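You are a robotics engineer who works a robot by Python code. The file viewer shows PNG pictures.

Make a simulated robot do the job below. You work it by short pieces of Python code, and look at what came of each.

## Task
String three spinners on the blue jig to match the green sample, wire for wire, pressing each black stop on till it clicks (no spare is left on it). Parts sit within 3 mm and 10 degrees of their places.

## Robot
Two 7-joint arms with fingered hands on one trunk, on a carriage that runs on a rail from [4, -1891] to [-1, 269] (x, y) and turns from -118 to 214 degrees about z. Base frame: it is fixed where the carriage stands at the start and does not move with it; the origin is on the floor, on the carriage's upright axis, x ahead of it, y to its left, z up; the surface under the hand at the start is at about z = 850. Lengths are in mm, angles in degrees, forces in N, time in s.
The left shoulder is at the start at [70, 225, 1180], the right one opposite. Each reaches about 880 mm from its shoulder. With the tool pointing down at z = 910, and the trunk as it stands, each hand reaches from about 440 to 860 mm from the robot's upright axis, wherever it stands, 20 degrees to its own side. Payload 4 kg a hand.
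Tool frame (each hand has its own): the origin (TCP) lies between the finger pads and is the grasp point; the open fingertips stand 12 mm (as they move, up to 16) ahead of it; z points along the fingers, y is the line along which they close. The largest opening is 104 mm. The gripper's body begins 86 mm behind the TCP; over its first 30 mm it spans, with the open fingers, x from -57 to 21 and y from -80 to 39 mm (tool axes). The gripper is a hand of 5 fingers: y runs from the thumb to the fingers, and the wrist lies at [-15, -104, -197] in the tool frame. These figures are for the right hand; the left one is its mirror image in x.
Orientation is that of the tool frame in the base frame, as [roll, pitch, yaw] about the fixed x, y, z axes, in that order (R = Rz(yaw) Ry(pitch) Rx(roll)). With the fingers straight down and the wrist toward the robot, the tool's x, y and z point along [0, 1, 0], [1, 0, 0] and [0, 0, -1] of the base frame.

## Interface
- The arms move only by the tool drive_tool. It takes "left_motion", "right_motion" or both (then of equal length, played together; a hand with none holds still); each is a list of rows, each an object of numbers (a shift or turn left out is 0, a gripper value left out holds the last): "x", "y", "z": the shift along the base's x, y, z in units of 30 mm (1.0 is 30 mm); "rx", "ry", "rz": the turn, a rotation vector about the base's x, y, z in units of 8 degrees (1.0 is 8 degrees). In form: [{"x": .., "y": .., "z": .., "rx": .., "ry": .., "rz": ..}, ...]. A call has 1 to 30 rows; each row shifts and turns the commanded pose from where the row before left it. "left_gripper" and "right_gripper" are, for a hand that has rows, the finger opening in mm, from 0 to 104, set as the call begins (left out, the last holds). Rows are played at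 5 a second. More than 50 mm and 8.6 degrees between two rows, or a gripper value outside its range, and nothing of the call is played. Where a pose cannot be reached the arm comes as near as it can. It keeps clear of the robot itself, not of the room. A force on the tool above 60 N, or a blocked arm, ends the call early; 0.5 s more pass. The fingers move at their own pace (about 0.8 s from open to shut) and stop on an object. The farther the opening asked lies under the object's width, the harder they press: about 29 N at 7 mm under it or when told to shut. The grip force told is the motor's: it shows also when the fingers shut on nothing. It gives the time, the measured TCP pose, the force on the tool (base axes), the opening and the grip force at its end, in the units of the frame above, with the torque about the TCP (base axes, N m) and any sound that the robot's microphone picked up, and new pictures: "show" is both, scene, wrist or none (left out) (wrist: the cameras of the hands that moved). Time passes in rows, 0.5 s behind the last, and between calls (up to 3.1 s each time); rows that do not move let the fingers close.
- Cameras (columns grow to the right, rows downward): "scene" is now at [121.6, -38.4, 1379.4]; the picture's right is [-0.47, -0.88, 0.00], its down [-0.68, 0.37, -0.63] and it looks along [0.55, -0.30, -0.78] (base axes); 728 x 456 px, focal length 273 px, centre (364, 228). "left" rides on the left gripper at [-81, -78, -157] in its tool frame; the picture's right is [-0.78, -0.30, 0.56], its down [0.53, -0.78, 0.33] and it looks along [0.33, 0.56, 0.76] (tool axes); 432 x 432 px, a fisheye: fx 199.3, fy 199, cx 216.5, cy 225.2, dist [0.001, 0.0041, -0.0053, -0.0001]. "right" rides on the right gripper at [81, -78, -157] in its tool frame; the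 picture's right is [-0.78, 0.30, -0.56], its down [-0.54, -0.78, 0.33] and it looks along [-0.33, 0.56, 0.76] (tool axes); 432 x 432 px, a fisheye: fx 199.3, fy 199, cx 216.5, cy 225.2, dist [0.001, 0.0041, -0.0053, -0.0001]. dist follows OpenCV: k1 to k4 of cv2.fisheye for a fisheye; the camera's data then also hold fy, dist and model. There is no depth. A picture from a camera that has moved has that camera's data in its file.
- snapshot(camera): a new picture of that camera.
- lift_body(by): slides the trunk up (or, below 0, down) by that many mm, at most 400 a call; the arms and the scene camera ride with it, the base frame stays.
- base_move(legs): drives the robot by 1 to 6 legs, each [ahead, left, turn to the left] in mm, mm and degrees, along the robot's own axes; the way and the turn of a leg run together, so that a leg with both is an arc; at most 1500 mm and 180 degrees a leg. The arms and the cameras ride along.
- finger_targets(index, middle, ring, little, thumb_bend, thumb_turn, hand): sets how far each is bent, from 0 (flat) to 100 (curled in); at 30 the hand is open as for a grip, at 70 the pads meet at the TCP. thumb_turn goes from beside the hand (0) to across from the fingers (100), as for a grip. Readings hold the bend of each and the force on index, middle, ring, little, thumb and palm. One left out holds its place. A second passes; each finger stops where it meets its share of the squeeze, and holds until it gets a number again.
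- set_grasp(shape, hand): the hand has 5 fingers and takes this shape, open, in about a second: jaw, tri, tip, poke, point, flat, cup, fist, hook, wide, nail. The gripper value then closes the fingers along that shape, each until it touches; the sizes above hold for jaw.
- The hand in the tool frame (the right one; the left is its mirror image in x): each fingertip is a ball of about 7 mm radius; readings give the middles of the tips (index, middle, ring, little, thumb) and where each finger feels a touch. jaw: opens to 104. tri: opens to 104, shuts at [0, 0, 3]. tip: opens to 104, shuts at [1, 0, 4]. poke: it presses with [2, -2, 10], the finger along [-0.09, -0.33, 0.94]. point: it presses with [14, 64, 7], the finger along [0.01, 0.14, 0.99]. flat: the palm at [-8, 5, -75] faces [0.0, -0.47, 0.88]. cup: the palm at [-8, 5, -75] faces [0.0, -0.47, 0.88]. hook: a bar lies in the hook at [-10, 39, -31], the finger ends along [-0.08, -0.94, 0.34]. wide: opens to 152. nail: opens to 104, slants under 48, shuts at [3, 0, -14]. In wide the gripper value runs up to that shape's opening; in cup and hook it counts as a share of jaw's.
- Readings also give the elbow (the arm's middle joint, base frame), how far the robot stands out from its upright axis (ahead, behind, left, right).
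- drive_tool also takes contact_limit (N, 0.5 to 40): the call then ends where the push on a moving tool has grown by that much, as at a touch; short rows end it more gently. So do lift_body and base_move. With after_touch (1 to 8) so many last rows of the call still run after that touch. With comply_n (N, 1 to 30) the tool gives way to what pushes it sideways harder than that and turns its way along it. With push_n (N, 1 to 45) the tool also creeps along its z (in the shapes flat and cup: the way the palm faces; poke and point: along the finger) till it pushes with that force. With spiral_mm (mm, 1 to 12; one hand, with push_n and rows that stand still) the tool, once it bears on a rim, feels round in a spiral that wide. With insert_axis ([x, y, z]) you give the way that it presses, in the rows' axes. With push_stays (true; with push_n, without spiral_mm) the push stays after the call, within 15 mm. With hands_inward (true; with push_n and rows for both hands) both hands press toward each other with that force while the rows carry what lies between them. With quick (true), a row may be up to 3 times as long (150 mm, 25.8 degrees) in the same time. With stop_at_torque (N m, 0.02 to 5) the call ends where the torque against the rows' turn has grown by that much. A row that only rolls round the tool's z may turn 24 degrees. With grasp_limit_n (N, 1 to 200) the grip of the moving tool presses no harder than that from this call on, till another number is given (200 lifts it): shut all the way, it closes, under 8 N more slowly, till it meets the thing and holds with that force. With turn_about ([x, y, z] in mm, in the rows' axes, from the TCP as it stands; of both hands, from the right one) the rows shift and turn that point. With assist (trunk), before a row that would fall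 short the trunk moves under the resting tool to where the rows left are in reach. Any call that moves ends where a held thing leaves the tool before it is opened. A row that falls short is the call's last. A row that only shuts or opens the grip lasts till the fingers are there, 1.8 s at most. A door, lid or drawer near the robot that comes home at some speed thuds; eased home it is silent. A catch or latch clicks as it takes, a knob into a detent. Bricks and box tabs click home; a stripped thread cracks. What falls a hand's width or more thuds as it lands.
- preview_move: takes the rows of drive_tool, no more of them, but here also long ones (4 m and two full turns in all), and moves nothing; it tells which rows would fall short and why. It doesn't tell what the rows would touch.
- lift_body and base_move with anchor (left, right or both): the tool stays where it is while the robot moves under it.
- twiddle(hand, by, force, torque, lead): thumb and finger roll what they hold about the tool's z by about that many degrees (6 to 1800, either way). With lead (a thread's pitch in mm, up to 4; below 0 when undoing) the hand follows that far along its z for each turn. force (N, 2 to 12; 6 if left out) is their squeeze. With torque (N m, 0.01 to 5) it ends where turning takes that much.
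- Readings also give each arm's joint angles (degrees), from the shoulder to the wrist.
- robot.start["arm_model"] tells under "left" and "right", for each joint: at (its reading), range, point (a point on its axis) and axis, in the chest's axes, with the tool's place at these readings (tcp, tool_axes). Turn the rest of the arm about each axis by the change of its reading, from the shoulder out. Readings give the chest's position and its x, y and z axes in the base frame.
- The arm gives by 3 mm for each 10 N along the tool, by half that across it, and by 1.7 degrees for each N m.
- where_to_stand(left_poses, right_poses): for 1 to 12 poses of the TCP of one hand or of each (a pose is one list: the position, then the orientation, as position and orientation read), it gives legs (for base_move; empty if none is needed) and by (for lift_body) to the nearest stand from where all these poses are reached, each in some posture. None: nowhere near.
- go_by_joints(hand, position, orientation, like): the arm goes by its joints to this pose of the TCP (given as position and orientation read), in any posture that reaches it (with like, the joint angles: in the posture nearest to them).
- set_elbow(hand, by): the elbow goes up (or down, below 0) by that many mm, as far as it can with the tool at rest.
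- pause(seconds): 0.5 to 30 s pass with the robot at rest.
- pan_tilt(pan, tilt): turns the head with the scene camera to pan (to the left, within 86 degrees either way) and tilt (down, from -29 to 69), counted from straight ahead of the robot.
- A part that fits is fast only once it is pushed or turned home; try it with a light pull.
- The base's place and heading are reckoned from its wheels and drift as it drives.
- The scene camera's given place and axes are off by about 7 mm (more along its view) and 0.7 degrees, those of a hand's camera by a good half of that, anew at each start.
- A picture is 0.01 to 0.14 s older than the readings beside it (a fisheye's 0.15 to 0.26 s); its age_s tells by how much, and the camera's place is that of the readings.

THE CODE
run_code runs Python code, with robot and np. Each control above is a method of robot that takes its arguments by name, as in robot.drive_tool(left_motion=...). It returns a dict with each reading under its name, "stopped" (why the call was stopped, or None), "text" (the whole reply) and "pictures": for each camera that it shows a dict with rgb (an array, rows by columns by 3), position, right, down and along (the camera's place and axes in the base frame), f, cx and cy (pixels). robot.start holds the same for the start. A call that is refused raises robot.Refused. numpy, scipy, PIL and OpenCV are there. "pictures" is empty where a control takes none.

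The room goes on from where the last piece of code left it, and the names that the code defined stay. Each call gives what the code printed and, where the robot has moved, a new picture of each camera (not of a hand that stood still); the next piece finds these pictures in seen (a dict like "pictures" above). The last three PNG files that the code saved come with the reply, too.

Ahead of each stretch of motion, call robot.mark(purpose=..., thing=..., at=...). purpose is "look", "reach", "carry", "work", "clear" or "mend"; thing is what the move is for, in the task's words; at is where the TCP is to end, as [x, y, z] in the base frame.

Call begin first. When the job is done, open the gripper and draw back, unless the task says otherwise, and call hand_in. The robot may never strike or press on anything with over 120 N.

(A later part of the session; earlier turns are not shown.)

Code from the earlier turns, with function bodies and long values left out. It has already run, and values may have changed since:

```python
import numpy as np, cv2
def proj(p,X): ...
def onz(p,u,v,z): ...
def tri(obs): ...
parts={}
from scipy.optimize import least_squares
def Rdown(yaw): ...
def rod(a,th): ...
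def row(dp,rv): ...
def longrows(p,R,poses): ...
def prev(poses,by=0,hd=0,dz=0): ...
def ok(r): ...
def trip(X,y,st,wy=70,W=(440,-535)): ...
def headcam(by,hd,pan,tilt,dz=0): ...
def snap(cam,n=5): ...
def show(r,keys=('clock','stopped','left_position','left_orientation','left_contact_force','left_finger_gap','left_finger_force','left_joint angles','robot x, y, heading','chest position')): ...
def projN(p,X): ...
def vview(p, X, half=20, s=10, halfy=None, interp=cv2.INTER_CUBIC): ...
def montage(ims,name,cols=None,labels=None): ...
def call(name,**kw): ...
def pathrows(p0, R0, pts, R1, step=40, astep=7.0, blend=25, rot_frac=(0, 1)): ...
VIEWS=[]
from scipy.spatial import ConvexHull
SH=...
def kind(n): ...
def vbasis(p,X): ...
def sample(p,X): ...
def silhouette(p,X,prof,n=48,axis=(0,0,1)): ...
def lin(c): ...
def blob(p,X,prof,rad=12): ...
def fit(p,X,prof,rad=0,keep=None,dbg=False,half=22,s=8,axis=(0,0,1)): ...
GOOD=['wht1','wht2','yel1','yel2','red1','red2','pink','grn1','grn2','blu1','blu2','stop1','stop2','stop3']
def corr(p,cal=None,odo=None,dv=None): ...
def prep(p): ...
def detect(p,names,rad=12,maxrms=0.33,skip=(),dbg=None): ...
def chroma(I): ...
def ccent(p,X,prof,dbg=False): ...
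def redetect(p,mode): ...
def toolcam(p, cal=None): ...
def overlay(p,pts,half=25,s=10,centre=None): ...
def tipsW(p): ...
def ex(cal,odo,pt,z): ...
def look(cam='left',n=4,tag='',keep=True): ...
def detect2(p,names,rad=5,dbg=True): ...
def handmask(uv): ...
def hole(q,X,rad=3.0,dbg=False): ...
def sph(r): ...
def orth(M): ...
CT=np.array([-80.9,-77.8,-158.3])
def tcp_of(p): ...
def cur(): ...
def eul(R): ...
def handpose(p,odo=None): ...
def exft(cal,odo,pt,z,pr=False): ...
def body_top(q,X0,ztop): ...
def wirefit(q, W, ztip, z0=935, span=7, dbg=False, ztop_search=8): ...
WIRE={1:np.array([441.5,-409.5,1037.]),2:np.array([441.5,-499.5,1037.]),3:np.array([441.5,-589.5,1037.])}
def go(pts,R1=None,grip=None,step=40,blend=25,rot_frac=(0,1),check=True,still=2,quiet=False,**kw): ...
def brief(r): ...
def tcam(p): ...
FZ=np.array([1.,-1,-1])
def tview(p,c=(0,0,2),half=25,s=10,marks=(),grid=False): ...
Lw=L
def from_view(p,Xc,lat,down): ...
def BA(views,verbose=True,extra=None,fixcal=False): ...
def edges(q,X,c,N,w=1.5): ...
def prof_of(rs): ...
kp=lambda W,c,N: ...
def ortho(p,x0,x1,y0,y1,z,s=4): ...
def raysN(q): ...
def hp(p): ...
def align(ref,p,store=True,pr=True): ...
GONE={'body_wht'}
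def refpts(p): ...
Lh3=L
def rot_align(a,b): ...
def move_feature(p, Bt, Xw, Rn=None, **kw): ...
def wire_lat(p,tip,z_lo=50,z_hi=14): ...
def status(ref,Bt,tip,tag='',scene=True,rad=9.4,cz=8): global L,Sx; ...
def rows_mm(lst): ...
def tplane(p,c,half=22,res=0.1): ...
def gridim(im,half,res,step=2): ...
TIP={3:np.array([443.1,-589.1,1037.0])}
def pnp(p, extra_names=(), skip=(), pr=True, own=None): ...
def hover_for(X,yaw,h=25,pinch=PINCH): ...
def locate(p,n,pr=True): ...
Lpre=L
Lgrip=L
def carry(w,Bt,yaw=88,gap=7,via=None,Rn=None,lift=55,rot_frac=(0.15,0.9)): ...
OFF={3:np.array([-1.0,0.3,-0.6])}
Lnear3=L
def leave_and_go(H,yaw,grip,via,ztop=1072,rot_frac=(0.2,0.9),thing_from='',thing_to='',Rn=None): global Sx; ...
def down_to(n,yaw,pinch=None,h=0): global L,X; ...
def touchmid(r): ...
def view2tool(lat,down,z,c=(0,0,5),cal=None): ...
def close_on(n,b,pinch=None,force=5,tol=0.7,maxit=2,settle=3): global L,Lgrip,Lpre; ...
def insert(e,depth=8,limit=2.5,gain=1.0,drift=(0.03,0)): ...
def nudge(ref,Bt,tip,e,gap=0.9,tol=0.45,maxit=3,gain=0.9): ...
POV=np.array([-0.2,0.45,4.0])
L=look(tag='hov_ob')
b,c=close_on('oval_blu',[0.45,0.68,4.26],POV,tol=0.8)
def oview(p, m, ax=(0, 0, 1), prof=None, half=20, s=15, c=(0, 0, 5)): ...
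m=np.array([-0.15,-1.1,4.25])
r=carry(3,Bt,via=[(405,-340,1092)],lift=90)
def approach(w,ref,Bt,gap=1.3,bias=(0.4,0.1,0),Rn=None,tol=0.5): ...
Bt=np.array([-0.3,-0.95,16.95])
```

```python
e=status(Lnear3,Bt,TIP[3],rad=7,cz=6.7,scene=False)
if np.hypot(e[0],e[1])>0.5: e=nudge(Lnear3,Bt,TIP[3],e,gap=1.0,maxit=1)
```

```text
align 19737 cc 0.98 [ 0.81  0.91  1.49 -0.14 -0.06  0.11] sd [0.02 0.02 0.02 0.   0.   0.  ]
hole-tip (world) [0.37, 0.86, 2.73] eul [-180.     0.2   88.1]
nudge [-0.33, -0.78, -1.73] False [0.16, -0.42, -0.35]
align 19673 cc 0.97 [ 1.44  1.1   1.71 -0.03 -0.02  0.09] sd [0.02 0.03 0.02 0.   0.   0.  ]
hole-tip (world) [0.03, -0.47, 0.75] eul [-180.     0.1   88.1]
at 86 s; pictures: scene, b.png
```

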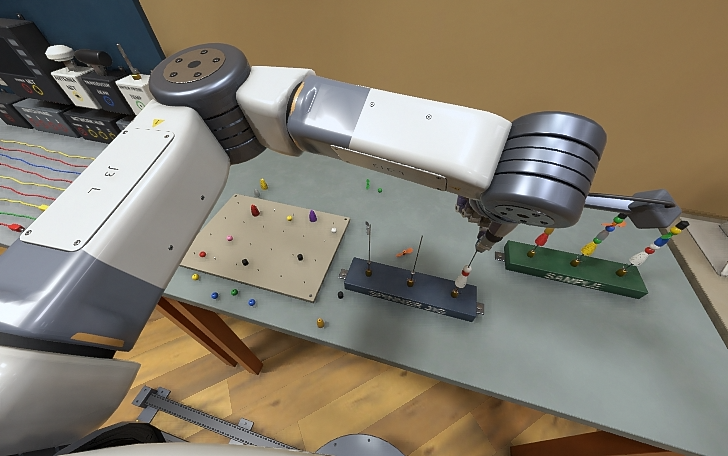

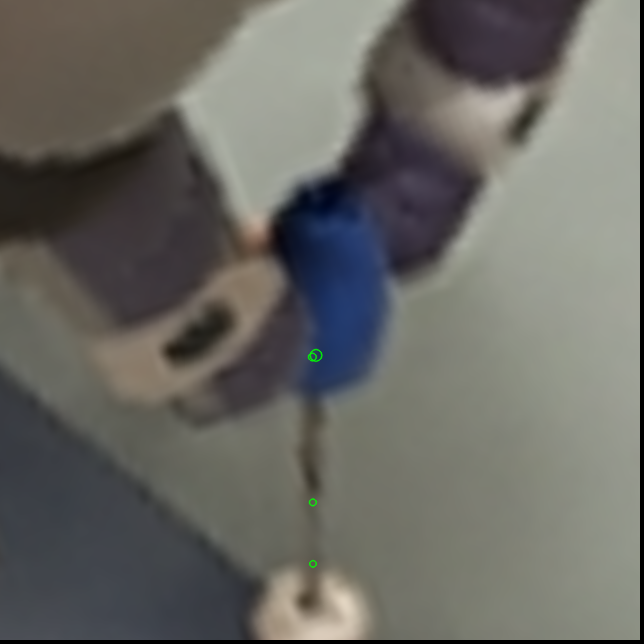

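```python
def inhand(p,m,prof,ax=(0,0,1),arc=(-25,100),chan='auto',pr=True):
    # refit the visible right/lower outline; returns the lateral and downward shift in mm
    q=tcam(p); M=np.array(m)*FZ; a,r_,d,D=vbasis(q,M); w=np.array(ax,float)/np.linalg.norm(ax); c,N=silhouette(q,M,prof,n=90,axis=w)
    ang=np.degrees(np.arctan2(N[:,1],N[:,0])); k=(ang>arc[0])&(ang<arc[1])&(c[:,1]>-1); c=c[k]; N=N[k]; sh=np.zeros(2)
    for it in range(3):
        t=np.linspace(-2.6,2.6,53); pts=(c+sh)[:,None]+N[:,None]*t[None,:,None]
        I=sample(q,M+pts[...,0,None]*r_+pts[...,1,None]*d); fg=I[:,:6].mean(1); bg=I[:,-6:].mean(1); u=fg-bg
        if chan=='chroma': u=u-u.mean(-1,keepdims=True)
        al=((I-bg[:,None])*u[:,None]).sum(-1)/np.maximum(((fg-bg)*u).sum(-1),1e-6)[:,None]
        off=np.clip(al,0,1).mean(1)*5.2-2.6; w0=np.minimum(np.linalg.norm(u,axis=1)/np.median(np.linalg.norm(u,axis=1)),1.2); ww=w0
        for j in range(5):
            s=np.linalg.solve((N*ww[:,None]).T@N+1e-3*np.eye(2),(N*ww[:,None]).T@off); res=off-N@s; ww=w0/(1+(res/0.25)**2)
        sh+=s
    if pr: print('in-hand shift lat %.2f down %.2f rms %.2f'%(sh[0],sh[1],res.std()))
    return sh
RT=np.array([-0.712,0.702,0]); UT=np.array([0.702,0.712,0])
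for p,mm in ((Lpre,b),(Lgrip,m),(L,m)):
    inhand(p,mm,SH['oval']); inhand(p,mm,SH['oval'],chan='chroma')
montage([oview(L,m,prof=SH['oval'])],'a.png')
```

```text
in-hand shift lat 0.03 down -0.10 rms 0.17
in-hand shift lat -0.27 down -0.56 rms 0.07
in-hand shift lat 0.03 down 0.09 rms 0.20
in-hand shift lat -0.05 down -0.20 rms 0.10
in-hand shift lat 0.36 down -0.00 rms 0.13
in-hand shift lat 0.23 down -0.05 rms 0.05
at 86 s; pictures: a.png
```

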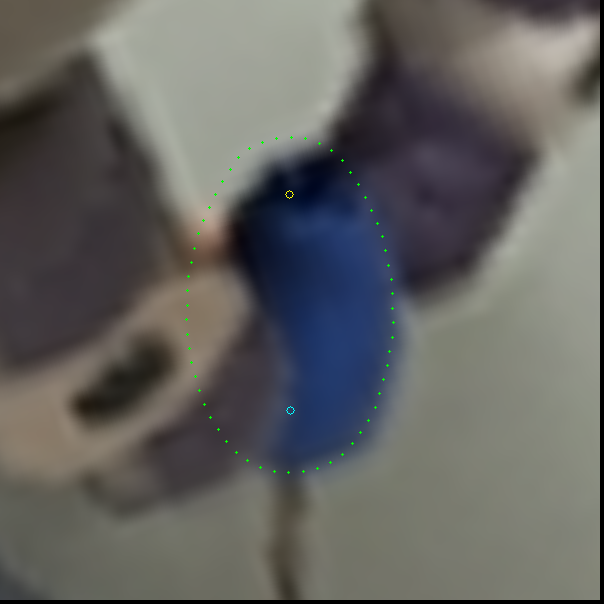

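```python
Bt=m+[0,0,12.7]+0.35*RT; T,R=handpose(L); e=T+R@Bt-TIP[3]; print(e)
robot.mark(purpose='work',thing='blue oval onto wire 3',at=[442,-589,1026])
r=insert(e,depth=28,limit=3,gain=0.7,drift=(0.015,0))
e=status(Lnear3,Bt,TIP[3],rad=7,cz=6.7,scene=False)
```

```text
[ 0.1 -0.6  0.7]
t 89.1 stop None pos [442.5, -588.5, 1025.2] [179.9, 0.0, 88.0] F [0.6, 0.6, -0.2] None gap 7.2 4.8 touch [[-1.4, 4.4, 5.2], None, None, None, [-0.5, -6.9, 4.2]] q [  99.    1.  -90.  109. -118.   93.  -82.]
align 18689 cc 0.87 [ 0.71  0.55  2.31 -0.16 -0.15  0.07] sd [0.05 0.05 0.04 0.01 0.01 0.01]
hole-tip (world) [-0.8, 0.78, -26.98] eul [-179.9    0.2   88. ]
at 89 s; pictures: scene, left, b.png
```

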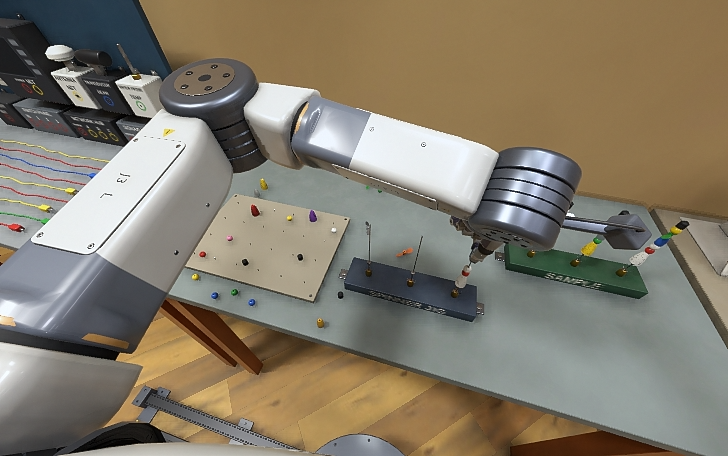

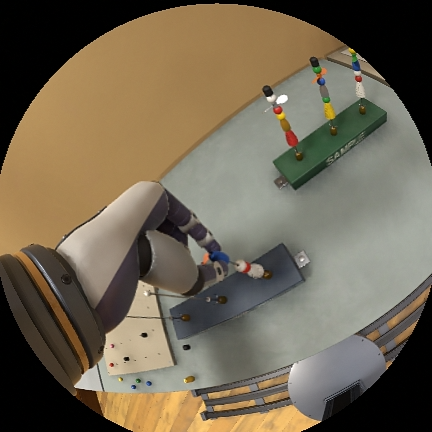

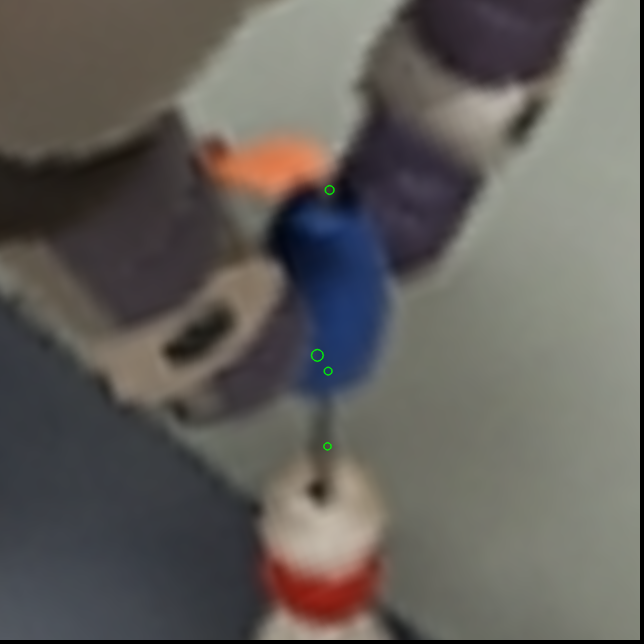

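```python
SH['body']=np.c_[[8.2,9.0,9.5,9.6,9.1,8.0,6.4,5.0,3.9],np.array([0,2,5,9,14,20,26,30,33.5])-16.75]
for n,z in (('body_yel',866.75),('body_red',878.75),('body_pur',878.75),('oval_sil',862.7)):
    ob=[]
    for k in (0,3,8,10,12,15,17,18):
        q=corr(VIEWS[k]); X0=np.array([*parts[n][:2],z]); uv=proj(q,X0)
        if k>3 and (handmask(uv) or np.hypot(uv[0]-216,uv[1]-225)>195): continue
        try: f=ccent(q,X0,SH[kind(n)]) if n!='oval_sil' else fit(q,X0,SH['oval'],rad=5)
        except: continue
        if n!='oval_sil': f=fit(q,f['X'],SH['body'],rad=3)
        ob.append((q,*f['uv']))
    X,e_=tri(ob); print(n,X,e_); parts[n]=np.array([X[0],X[1],z]) if n!='oval_sil' else np.array([626.,-21.,z])
PBODY=np.array([-0.2,0.3,1.3])   # body's mid-height in the tool frame
H=hover_for(parts['body_yel'],128,h=33,pinch=PBODY)
r=leave_and_go(H,128,30,[(520,-380,1080),H+[-10,-30,80]],thing_from='blue oval',thing_to='yellow body')
L=look(tag='hov_yb'); pnp(L); T,R=handpose(L); q=corr(L)
f=fit(q,parts['body_yel'],SH['body'],rad=4); X=onz(q,*f['uv'],866.75); h=hole(q,X+[0,0,16],3); print(X,onz(q,*h['uv'],882.8),R.T@(X-T))
Sx=look('scene',6,keep=False)
montage([oview(L,R.T@(X-T),prof=SH['body'],c=R.T@(X-T),half=25,s=12),vview(corr(Sx),(443,-589,975),25,6,50)],'a.png')
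```

```text
body_yel [661.  -23.8 864.5] [1.0, 0.6, 2.0, 0.9, 0.7, 1.4, 1.3]
body_red [547.1 -66.9 876.3] [0.4, 0.4, 1.8, 0.2, 0.6, 0.7]
body_pur [ 571.2 -222.4  876.8] [0.4, 0.5, 0.3, 0.1, 0.2]
oval_sil [621.2 -24.4 862.5] [1.6, 2.2, 3.2, 1.7, 3.3, 1.0, 1.9]
t 95.3 stop None pos [663.4, -25.3, 900.5] [179.8, 0.1, 127.8] F [1.5, -0.3, -0.1] [0.09, -0.05, 0.02] gap 31.8 0.0 touch None q [  83.   47.  -92.   68. -125.   61. -116.]
pnp: no landmarks
[661.7 -26.7 866.8] [661.6 -25.2 882.8] [ 0.6 -3.8 33.2]
at 95 s; pictures: scene, left, a.png
```

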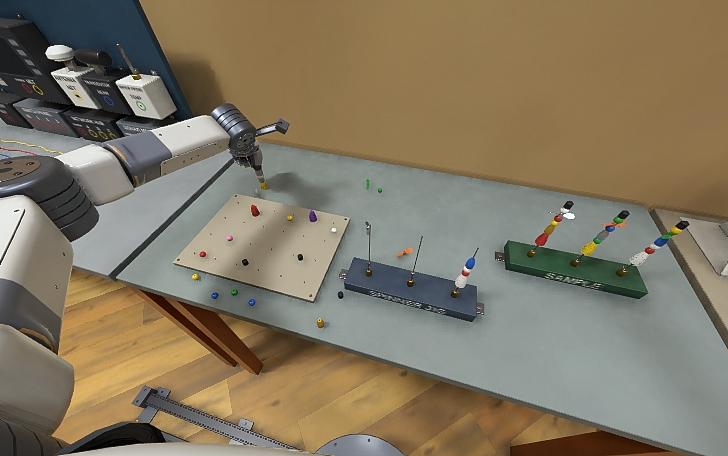

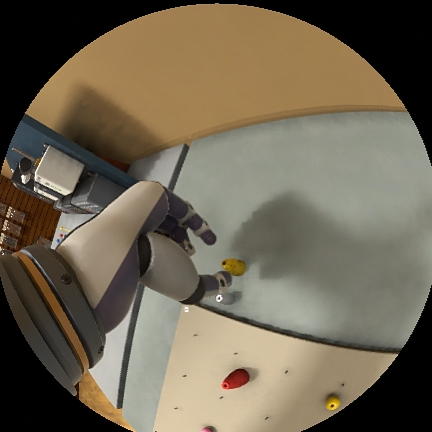

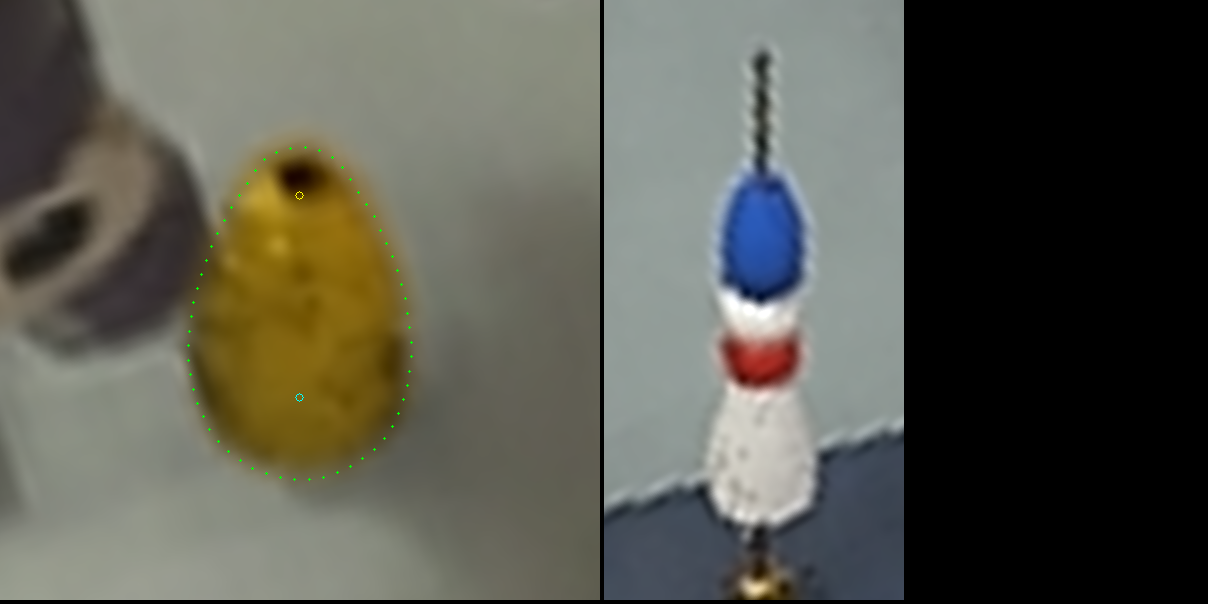

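```python
PINS={(i,j):np.array([391+60*i,2-56*j,864.3]) for i in range(4) for j in range(6) if (i,j) not in((1,1),(3,4))}
def pinobs(p,rad=3.0):
    q=corr(p); out={}
    for k,X in PINS.items():
        uv=proj(q,X); D=np.linalg.norm(X-q['position'])
        if handmask(uv) or np.hypot(uv[0]-216,uv[1]-225)>205 or max(uv)>424 or D>330: continue
        if any(np.linalg.norm(proj(q,Y)-uv)<(22 if kind(n)=='body' else 12)*199/D+4 for n,Y in parts.items() if n not in GONE and not n.startswith(('scr','post','tip','top'))): continue
        a,r_,d,D=vbasis(q,X); g=np.arange(-7,7.01,0.2); gx,gy=np.meshgrid(g,g); I=sample(q,X+gx[...,None]*r_+gy[...,None]*d); Y=np.log(I.mean(-1)+10)
        rr=np.hypot(gx,gy); A=np.c_[np.ones((rr>5).sum()),gx[rr>5],gy[rr>5]]; co=np.linalg.lstsq(A,Y[rr>5],rcond=None)[0]; e=np.abs(Y-(co[0]+co[1]*gx+co[2]*gy))
        if e[rr>5].std()>0.02 or e[rr<4].max()<0.15: continue
        w=np.clip(e-0.3*e[rr<4.5].max(),0,None)*(rr<4.5); w=np.minimum(w,0.35*w.max())
        out[k]=proj(q,X+(w*gx).sum()/w.sum()*r_+(w*gy).sum()/w.sum()*d)
    return out
A=[];
for k in (8,10,11,12,15,16,17,18):
    po=pinobs(VIEWS[k]); A+=[(k,n,uv) for n,uv in po.items()]
def gridpt(x,n): 
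    c,s=np.cos(np.radians(x[2])),np.sin(np.radians(x[2])); u,v=x[4]*(n[0]-1.5),-x[5]*(n[1]-2.5); return np.array([x[0]+c*u-s*v,x[1]+s*u+c*v,x[3]])
QV={k:corr(VIEWS[k]) for k in (8,10,11,12,15,16,17,18)}
s=least_squares(lambda x:np.concatenate([proj(QV[k],gridpt(x,n))-uv for k,n,uv in A]),[481,-138,0,864.3,60,56],loss='soft_l1',f_scale=0.3)
with np.printoptions(precision=2): print(len(A),s.x,np.median(np.abs(s.fun)),s.fun.std())
for n in PINS: PINS[n]=gridpt(s.x,n)
def pnp(p,skip=(),pr=True):
    names=[n for n in GOOD if n not in GONE and n not in skip]
    pl={k:p[k] for k in('position','right','down','along','f','cx','cy','fy','dist','model','cam','stand','r')}
    d0=np.r_[(np.array(p['r']['left_position'])-tcp_of(p)[0])/2,0,0,0]
    if not p['dv'].any(): p['dv']=d0.copy()
    for rep in range(2):
        p['obs']={}; detect2(p,names,rad=3,dbg=False); po=pinobs(p); ns=list(p['obs'])
        if len(ns)+len(po)<1: print('pnp: no landmarks'); return
        X=np.array([parts[n] for n in ns]+[PINS[k] for k in po]); uv=np.array([p['obs'][n] for n in ns]+list(po.values())); sg=np.r_[[0.2]*len(ns),[0.35]*len(po)][:,None]
        def f(dv):
            e=(projN(corr(pl,dv=dv),X)-uv)/sg; m=np.linalg.norm(e,axis=1)[:,None]
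            return np.r_[(e/np.sqrt(np.sqrt(1+(m/2)**2))).ravel(),(dv-d0)/np.array([.8,.8,.6,.07,.07,.07])*p.get('tight',1)]
        s=least_squares(f,p['dv']); p['dv']=s.x
    e=np.linalg.norm(projN(corr(pl,dv=s.x),X)-uv,axis=1)
    if pr:
        with np.printoptions(precision=2): print('pnp',{n:float(x.round(2)) for n,x in zip(ns,e)},'pins',e[len(ns):],'dv',s.x,'sd',np.sqrt(np.diag(np.linalg.inv(s.jac.T@s.jac)))[:3])
pnp(L); T,R=handpose(L); q=corr(L)
h=hole(q,parts['body_yel']+[0,0,16],3.5); Xh=onz(q,*h['uv'],883.0); Xc=onz(q,*ccent(q,Xh-[0,0,16.25],SH['body'])['uv'],864.5); print(Xh,Xc,R.T@(Xh-T))
h=hole(q,[622,-23,875],5); print('silver oval',onz(q,*h['uv'],874.5))
```

```text
67 [ 480.48 -138.53    0.25  863.93   60.04   56.07] 0.20405860015389976 0.4026546058459566
pnp {} pins [0.14 0.05 0.23 0.1  0.15 0.26] dv [-0.64  1.14  0.28  0.01  0.   -0.  ] sd [0.28 0.27 0.42]
[660.9 -24.  883. ] [661.1 -25.8 864.5] [ 1.9 -2.8 17.3]
silver oval [624.1 -23.3 874.5]
at 95 s; pictures: none, as the robot has not moved
```

```python
parts['body_yel']=np.array([660.9,-24.1,866.75]); parts['oval_sil']=np.array([624.1,-23.3,862.7])
b=down_to('body_yel',128,PBODY); T,R=handpose(L); q=corr(L)
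h=hole(q,parts['body_yel']+[0,0,16],3.5); Xh=onz(q,*h['uv'],883.0); print(Xh,R.T@(Xh-T))
montage([oview(L,b,prof=SH['body'],half=22,s=14)],'a.png')
```

```text
shift [-3.66, -0.34, -32.24]
t 97.3 stop None pos [658.7, -24.8, 869.3] [179.8, 0.1, 128.3] F [-0.7, 0.1, -0.3] [0.06, -0.01, -0.02] gap 31.8 0.0 touch None q [  80.   46.  -93.   68. -127.   59. -114.]
pnp {} pins [0.08 0.17 0.11 0.04 0.19] dv [-0.11  0.37 -0.47 -0.   -0.02  0.01] sd [0.26 0.28 0.4 ]
part in tool (map) [-0.49, 1.35, 2.26]
[660.6 -24.9 883. ] [ -1.    0.7 -14. ]
at 97 s; pictures: scene, left, a.png
```

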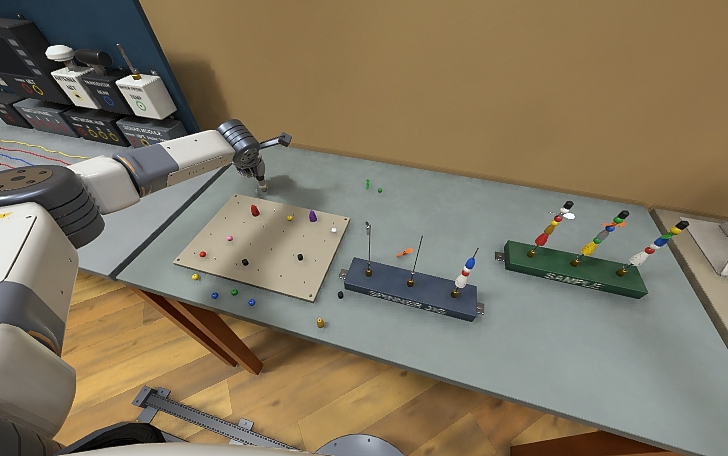

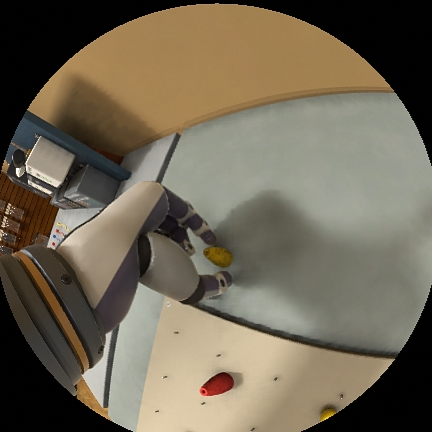

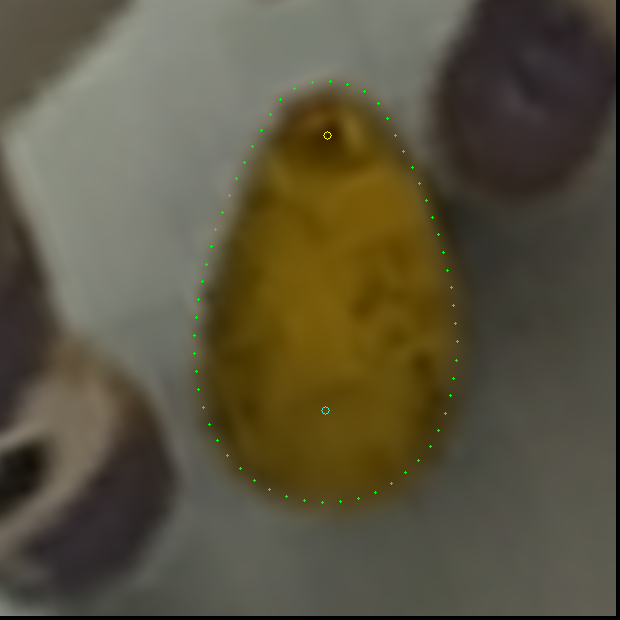

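```python
parts['body_yel']=np.array([660.8,-24.6,866.75]); b=R.T@(parts['body_yel']-T); print(b)
b,c=close_on('body_yel',b,PBODY,force=6,tol=1.5,settle=5)
s0=inhand(Lpre,b,SH['body']); s1=inhand(L,b,SH['body']); s0=inhand(Lpre,b,SH['body'],chan='chroma'); s1=inhand(L,b,SH['body'],chan='chroma')
montage([oview(Lpre,b,prof=SH['body'],half=22,s=14),oview(L,b,prof=SH['body'],half=22,s=14)],'a.png')
```

```text
[-0.8  1.   2.3]
t 99.5 stop None pos [658.6, -24.8, 869.7] [179.8, 0.1, 128.3] F [0.5, -0.5, 1.3] [0.06, -0.08, 0.38] gap 10.4 5.7 touch [[-2.4, 7.3, 5.5], None, None, None, [-0.5, -8.1, 4.2]] q [  80.   46.  -93.   68. -127.   59. -114.]
[[-1.7, 12.3, 4.2], [8.6, -4.0, -55.4], [24.6, -6.0, -62.8], [35.9, -6.8, -68.3], [0.0, -13.7, 2.7]]
old place in tool [-1.03, 1.1, 2.58]
touch mid [-1.4 -0.4  4.8]
in-hand shift lat -0.09 down 0.11 rms 0.20
in-hand shift lat -0.08 down 1.58 rms 0.11
in-hand shift lat -0.30 down -0.22 rms 0.09
in-hand shift lat -0.09 down 1.52 rms 0.08
at 99 s; pictures: scene, left, a.png
```

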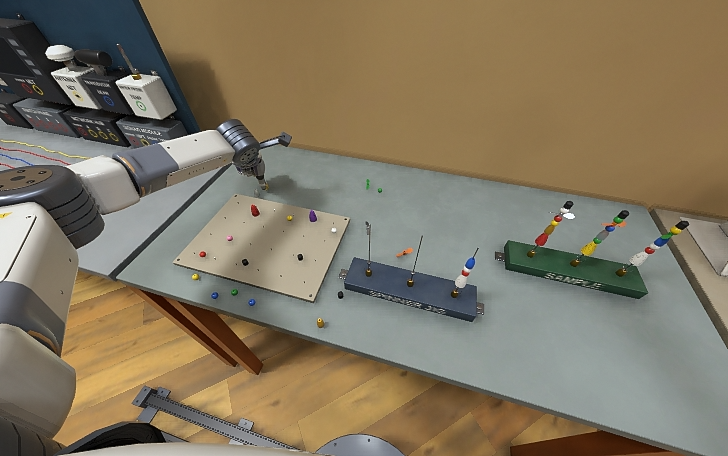

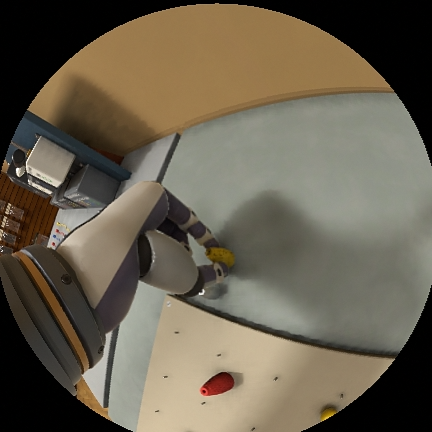

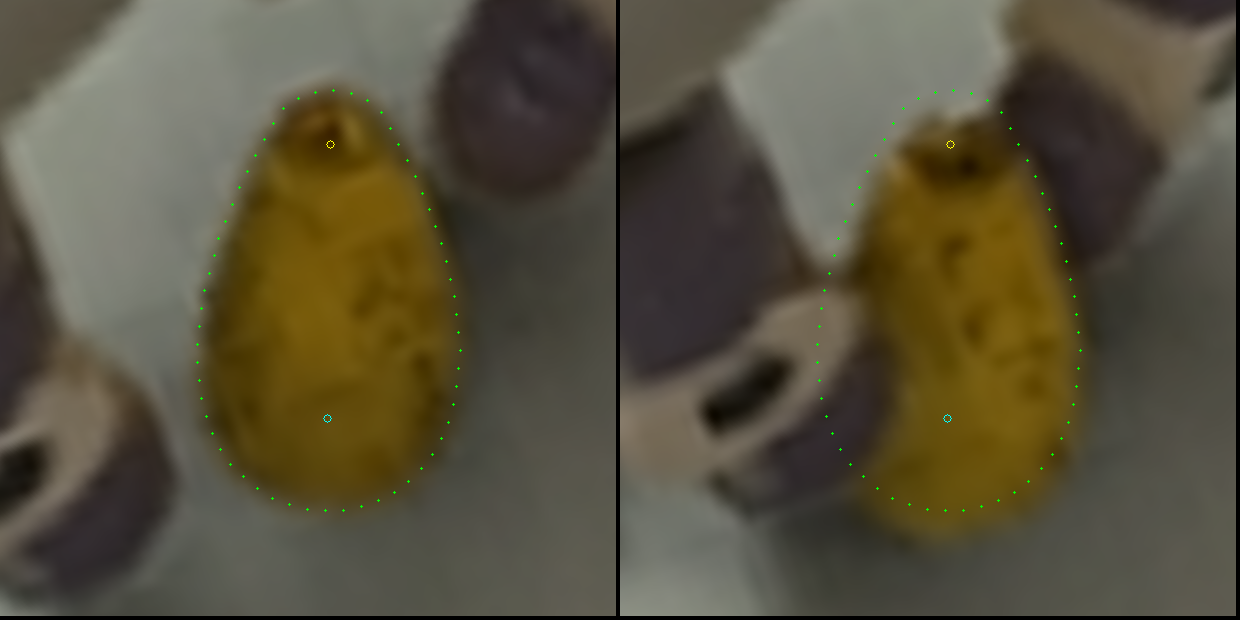

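```python
GONE.add('body_yel')
m=np.array([-2.4,-0.3,2.6]); Bt=m+[0,0,16.75]
TIP[2]=np.array([441.9,-499.5,1037.0]); TIP[1]=np.array([441.5,-409.5,1037.0]); OFF[2]=np.array([-0.9,0.3,-0.6])
for w in (1,2,3): WIRE[w]=TIP[w].copy()
robot.mark(purpose='carry',thing='yellow body',at=list(TIP[2]+[0,0,24]))
r=carry(2,Bt,gap=25,via=[(520,-330,1095)],lift=70); print(r['left_fingertips'])
L=Lh2=look(tag='hov_w2'); pnp(L); T,R=handpose(L); print(T, 'hole-tip',T+R@Bt-TIP[2])
d1=align(Lh3,L,store=False); d2=align(Lw,L,store=False)
inhand(L,m,SH['body']); inhand(L,m,SH['body'],chan='chroma')
montage([oview(L,m,prof=SH['body'],half=22,s=14),overlay(L,[(TIP[2],0.3),(TIP[2]-[0,0,20],0.3)],16,19,centre=TIP[2]-[0,0,5]),overlay(L,[(TIP[3],0.3),(TIP[3]-[0,0,10],0.3)],16,19,centre=TIP[3]-[0,0,5]),overlay(L,[(TIP[1],0.3),(TIP[1]-[0,0,20],0.3)],16,19,centre=TIP[1]-[0,0,5])],'a.png',2)
```

```text
t 101.1 stop stopped in row 7 (left hand): the held thing left the tool; the commanded pose is now the measured one pos [613.3, -124.0, 989.8] [179.6, -0.1, 120.2] F [-0.1, 1.0, -1.6] None gap 0.0 3.8 touch None q [  92.   51.  -91.   93. -124.   76. -110.]
  >> heard: thud
  >> stopped in row 7 (left hand): the held thing left the tool; the commanded pose is now the measured one
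[[-0.3, 6.9, 4.5], [9.2, -4.5, -48.2], [24.6, -8.2, -54.5], [36.4, -8.3, -62.4], [0.7, -6.7, 2.9]]
pnp {'yel1': 0.2, 'yel2': 0.11, 'red2': 0.03, 'pink': 0.38, 'grn1': 0.11, 'stop2': 0.23} pins [0.01 0.11 0.12 0.24 0.25 0.24 0.31 0.24 0.09] dv [ 0.31 -0.    0.01  0.02  0.01 -0.03] sd [0.2  0.21 0.26]
[ 613.3 -124.9  989.6] hole-tip [172.5 372.5 -66.7]
align 3904 cc 0.14 [ 0.26 -0.92  0.36  0.12  0.14  0.02] sd [0.43 0.4  0.63 0.04 0.04 0.07]
align 5843 cc 0.37 [ 0.33 -0.76  0.05 -0.01 -0.04  0.06] sd [0.24 0.24 0.2  0.04 0.04 0.04]
in-hand shift lat -0.19 down -0.83 rms 0.68
in-hand shift lat 0.40 down 1.89 rms 0.76
at 101 s; pictures: scene, left, a.png
```

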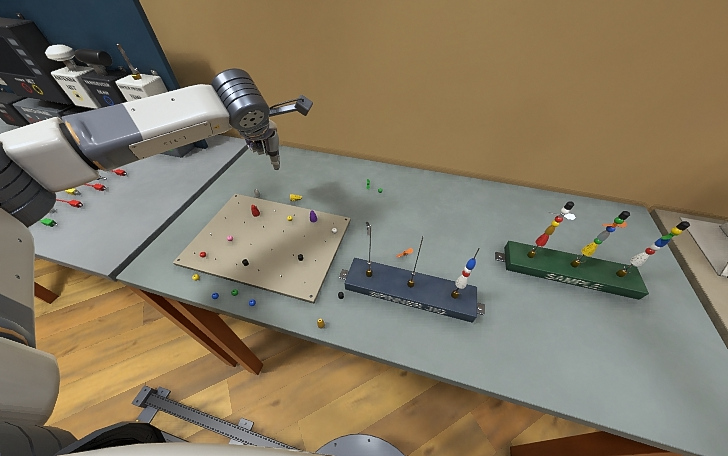

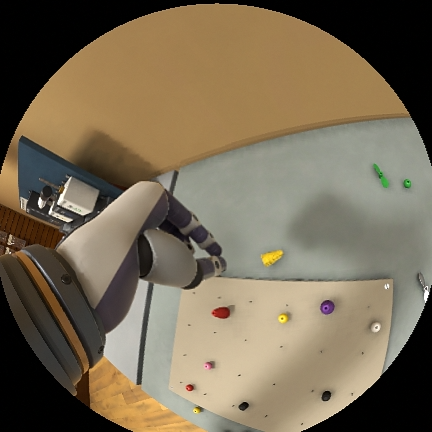

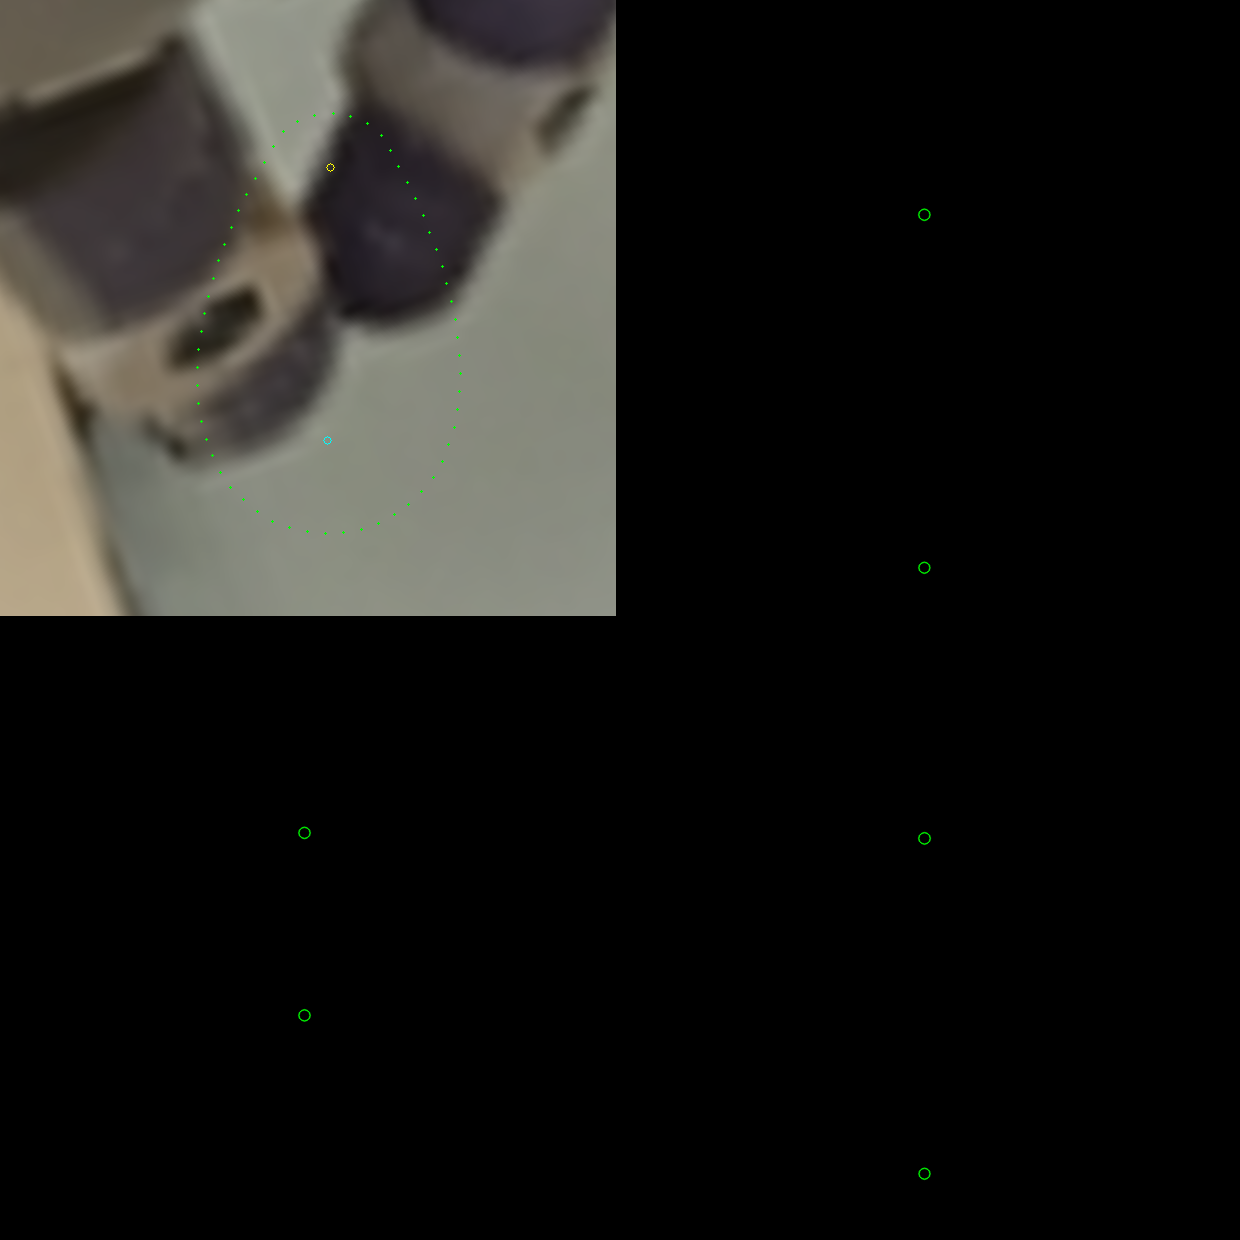

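```python
robot.mark(purpose='mend',thing='yellow body (dropped)',at=[613,-124,990])
La=L
r=call('pause',seconds=1.5); brief(r)
L=look(tag='lying1'); pnp(L); Sx=look('scene',6,keep=False)
X=onz(corr(L),272,257,859.5); print(X,tri([(corr(L),272,257),(corr(Sx),295.5,197)]))
montage([ortho(p,X[0]-35,X[0]+35,X[1]-35,X[1]+35,859,s=8) for p in (La,L,Sx)],'a.png')
```

```text
t 102.7 stop None pos [614.8, -124.9, 990.4] [179.5, -0.1, 120.3] F [0.1, 0.2, 0.4] [-0.12, 0.0, 0.09] gap 0.0 5.7 touch None q [  92.   51.  -91.   93. -124.   76. -110.]
pnp {'yel1': 0.13, 'yel2': 0.03, 'red2': 0.04, 'pink': 0.43, 'grn1': 0.08, 'stop2': 0.23} pins [0.08 0.13 0.18 0.16 0.13 0.16 0.46 0.11 0.35] dv [ 0.18  0.51  0.16  0.01  0.   -0.02] sd [0.2  0.21 0.26]
[ 640.1 -135.1  859.5] (array([ 640.7, -136.9,  859.5]), [1.8, 1.8])
at 103 s; pictures: scene, a.png
```

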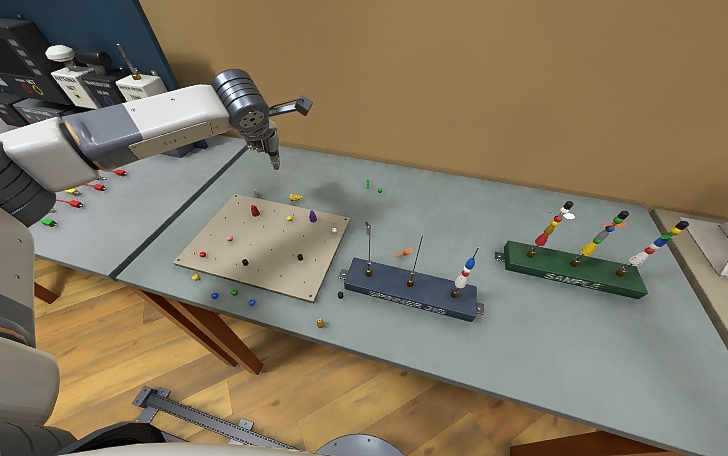

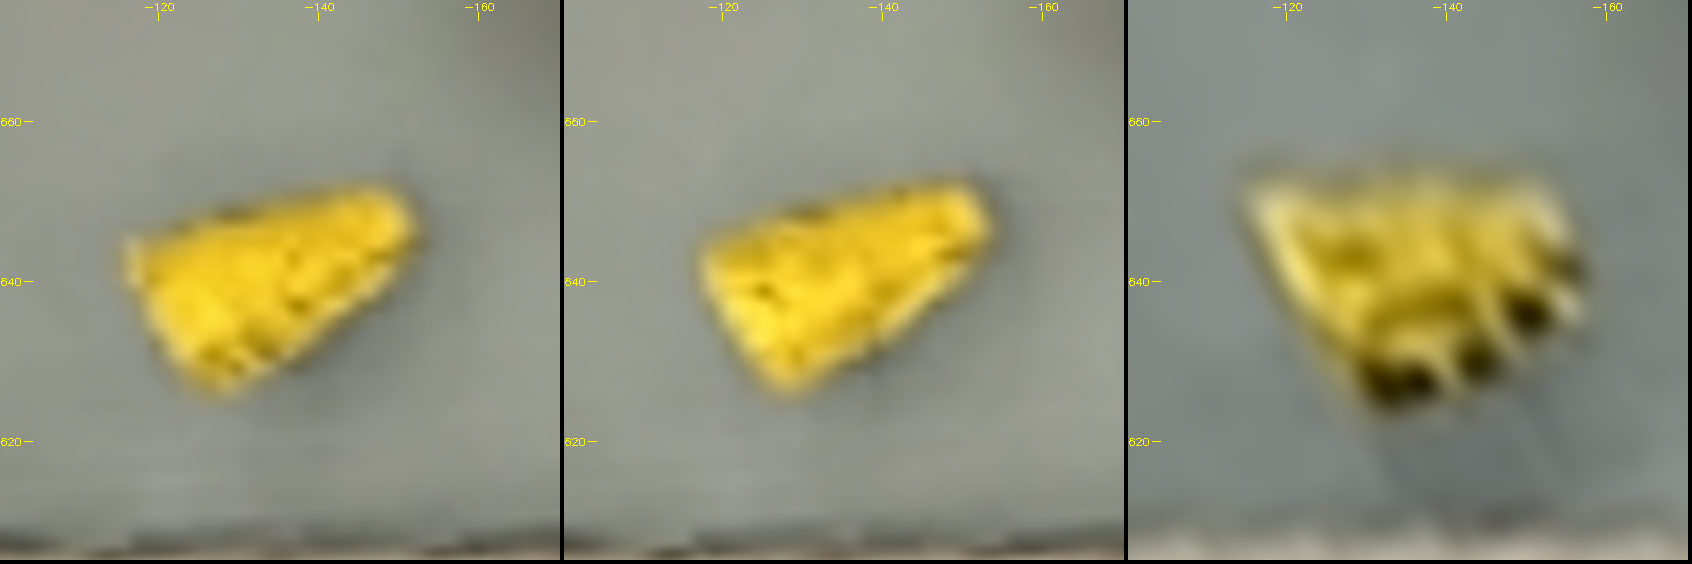

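```python
SH['body']=np.c_[[9.4,9.45,9.2,8.6,7.7,6.5,5.4,4.2],np.array([0,3,8,14,20,26,30,33.5])-16.75]
def fit_lying(p,x0,prof,tilt=6.5,zc=None):
    q=corr(p); x=np.array(x0,float)
    def model(x):
        az=np.radians(x[2]); t=np.radians(tilt); w=np.array([np.cos(az)*np.cos(t),np.sin(az)*np.cos(t),-np.sin(t)])
        low=(prof[:,1]*w[2]-prof[:,0]*np.cos(t)).min(); return np.array([x[0],x[1],850-low]),w
    for it in range(5):
        M,w=model(x); a,r_,d,D=vbasis(q,M); c,N=silhouette2(q,M,prof,w)
        t=np.linspace(-2.6,2.6,53); pts=c[:,None]+N[:,None]*t[None,:,None]; I=sample(q,M+pts[...,0,None]*r_+pts[...,1,None]*d)
        C=(I[...,0]+I[...,1])/2-I[...,2]; fg=C[:,:6].mean(1); bg=C[:,-6:].mean(1); off=np.clip((C-bg[:,None])/np.maximum(fg-bg,10)[:,None],0,1).mean(1)*5.2-2.6
        W=c[:,0,None]*r_+c[:,1,None]*d; Nw=N[:,0,None]*r_+N[:,1,None]*d
        A=np.c_[Nw[:,0],Nw[:,1],(np.cross([0,0,1.],W)*Nw).sum(1)*np.pi/180,np.ones(len(N))]; ww=np.clip((fg-bg)/np.median(fg-bg),0,1)**2; w0=ww.copy()
        for j in range(4): s=np.linalg.solve((A*ww[:,None]).T@A,(A*ww[:,None]).T@off); res=off-A@s; ww=w0/(1+(res/0.4)**2)
        x+=s[:3]
    print('lying',x,'dil %.2f rms %.2f'%(s[3],res.std())); return model(x)
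def silhouette2(p,X,prof,w,n=72):
    a,r,d,D=vbasis(p,X); th=np.linspace(0,2*np.pi,48,endpoint=False); e1=np.cross(w,[0.1,0.2,1.] if abs(w[2])<0.9 else [0,1,0.]); e1/=np.linalg.norm(e1); e2=np.cross(w,e1)
    pts=(prof[:,0,None,None]*(np.cos(th)[:,None]*e1+np.sin(th)[:,None]*e2)+prof[:,1,None,None]*w).reshape(-1,3)
    k=D/(D+pts@a); q=np.c_[pts@r*k,pts@d*k]; h=q[ConvexHull(q).vertices]; h=np.vstack([h,h[:1]]); s=np.r_[0,np.cumsum(np.linalg.norm(np.diff(h,axis=0),axis=1))]
    f=lambda t: np.c_[np.interp(t%s[-1],s,h[:,0]),np.interp(t%s[-1],s,h[:,1])]
    t=np.arange(n)/n*s[-1]; T=f(t+0.7)-f(t-0.7); N=np.c_[T[:,1],-T[:,0]]; return f(t),N/np.linalg.norm(N,axis=1)[:,None]
def wview(p,M,w,prof,half=25,s=12):
    q=corr(p); im=vview(q,M,half,s).copy(); c,N=silhouette2(q,M,prof,w)
    for ci in c: cv2.circle(im,(int((ci[0]+half)*s),int((ci[1]+half)*s)),1,(0,255,0),-1)
    return im
M,w=fit_lying(L,(641,-137,-63),SH['body']); print(M,w)
montage([wview(L,M,w,SH['body']),wview(Sx,M,w,SH['body'])],'a.png')
def Rtilt(yaw,phi): # phi>0 raises the tool's -x side
    R=Rdown(yaw); Rn=R@rod([0,1,0],np.radians(phi))
    if (Rn[2,0]>0)==(phi>0) and phi!=0: Rn=R@rod([0,1,0],np.radians(-phi))
    return Rn
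az=np.degrees(np.arctan2(w[1],w[0])); yaw=az+180; G=M-w*4.5; print('yaw',yaw,'grip point',G)
p0,R0=cur()
for al in (35,42,48):
  for yr,ph in ((yaw,42),(100,42),(80,42),(135,42)):
    Rp=Rtilt(yaw,-al); Rr=Rtilt(yr,ph); D_=np.array([690,-230,867.])
    s=robot.preview_move(left_motion=longrows(p0,R0,[(G+[0,0,40],Rp),(G,Rp),(G+[0,0,40],Rp),(D_+[0,0,35],Rr),(D_,Rr)])).get('left hand would fall short')
    print(al,round(yr),ph,s)
```

```text
lying [ 641.8 -137.4  -63.1] dil -0.25 rms 0.20
[ 641.8 -137.4  858.2] [ 0.4 -0.9 -0.1]
yaw 116.91200610276454 grip point [ 639.8 -133.4  858.7]
35 117 42 None
35 100 42 None
35 80 42 row 4, 5 (row 4: joint 7 at its end (1 is at the shoulder); short by 16.0 mm and 12.0 degrees; another posture of the arm reaches the last pose; with assist the robot looks for a place from which the rows are in reach)
35 135 42 None
42 117 42 None
42 100 42 None
42 80 42 row 4, 5 (row 4: joint 7 at its end (1 is at the shoulder); short by 13.0 mm and 11.0 degrees; another posture of the arm reaches the last pose; with assist the robot looks for a place from which the rows are in reach)
42 135 42 None
48 117 42 None
48 100 42 None
48 80 42 row 4, 5 (row 4: joint 7 at its end (1 is at the shoulder); short by 15.0 mm and 13.0 degrees; another posture of the arm reaches the last pose; with assist the robot looks for a place from which the rows are in reach)
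48 135 42 None
at 103 s; pictures: scene, a.png
```

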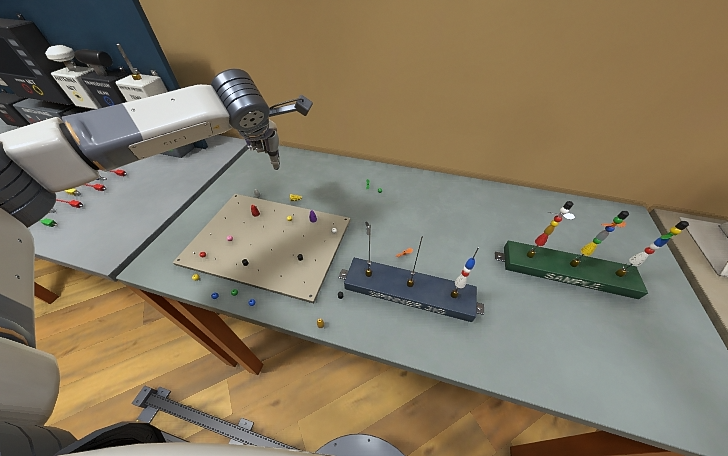

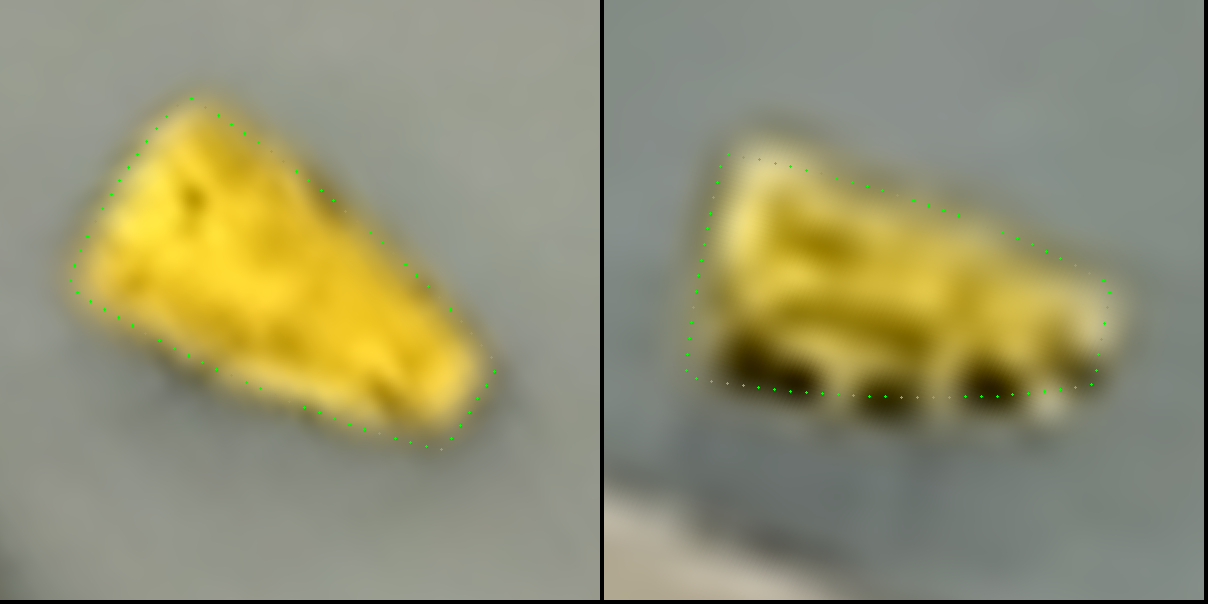

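```python
G=M-w*5.75; Rp=Rtilt(yaw,-48); PC=np.array([-0.1,0.1,3.7]); print(G,eul(Rp),Rp[:,0],'camera at',G+Rp@(CT-PC))
robot.mark(purpose='mend',thing='yellow body (lying; pinch it tilted)',at=list(G-Rp@PC))
r=go([G-Rp@PC+[0,0,60],G-Rp@PC+[0,0,24]],Rp,grip=27,step=30,rot_frac=(0,0.85),still=3)
L=look(tag='hov_lying',keep=False); pnp(L); T,R=handpose(L)
montage([wview(L,M,w,SH['body'],half=30,s=12)],'a.png'); print(R.T@(G-T))
```

```text
[ 639.2 -132.3  858.9] [180.  -48.  116.9] [-0.3  0.6  0.7] camera at [ 648.7 -323.1  907.2]
t 105.4 stop None pos [641.5, -134.4, 885.6] [180.0, -48.1, 117.0] F [-0.2, -0.3, 0.4] [0.17, 0.17, 0.18] gap 27.7 0.0 touch None q [  85.   19. -111.   62. -137.   92. -124.]
pnp {'yel1': 0.2, 'pink': 0.34} pins [0.16 0.2  0.39 0.17 0.29 0.4 ] dv [ 0.95 -0.01 -0.14  0.03 -0.02  0.04] sd [0.32 0.44 0.24]
[-17.4  -0.4  18.8]
at 105 s; pictures: scene, left, a.png
```

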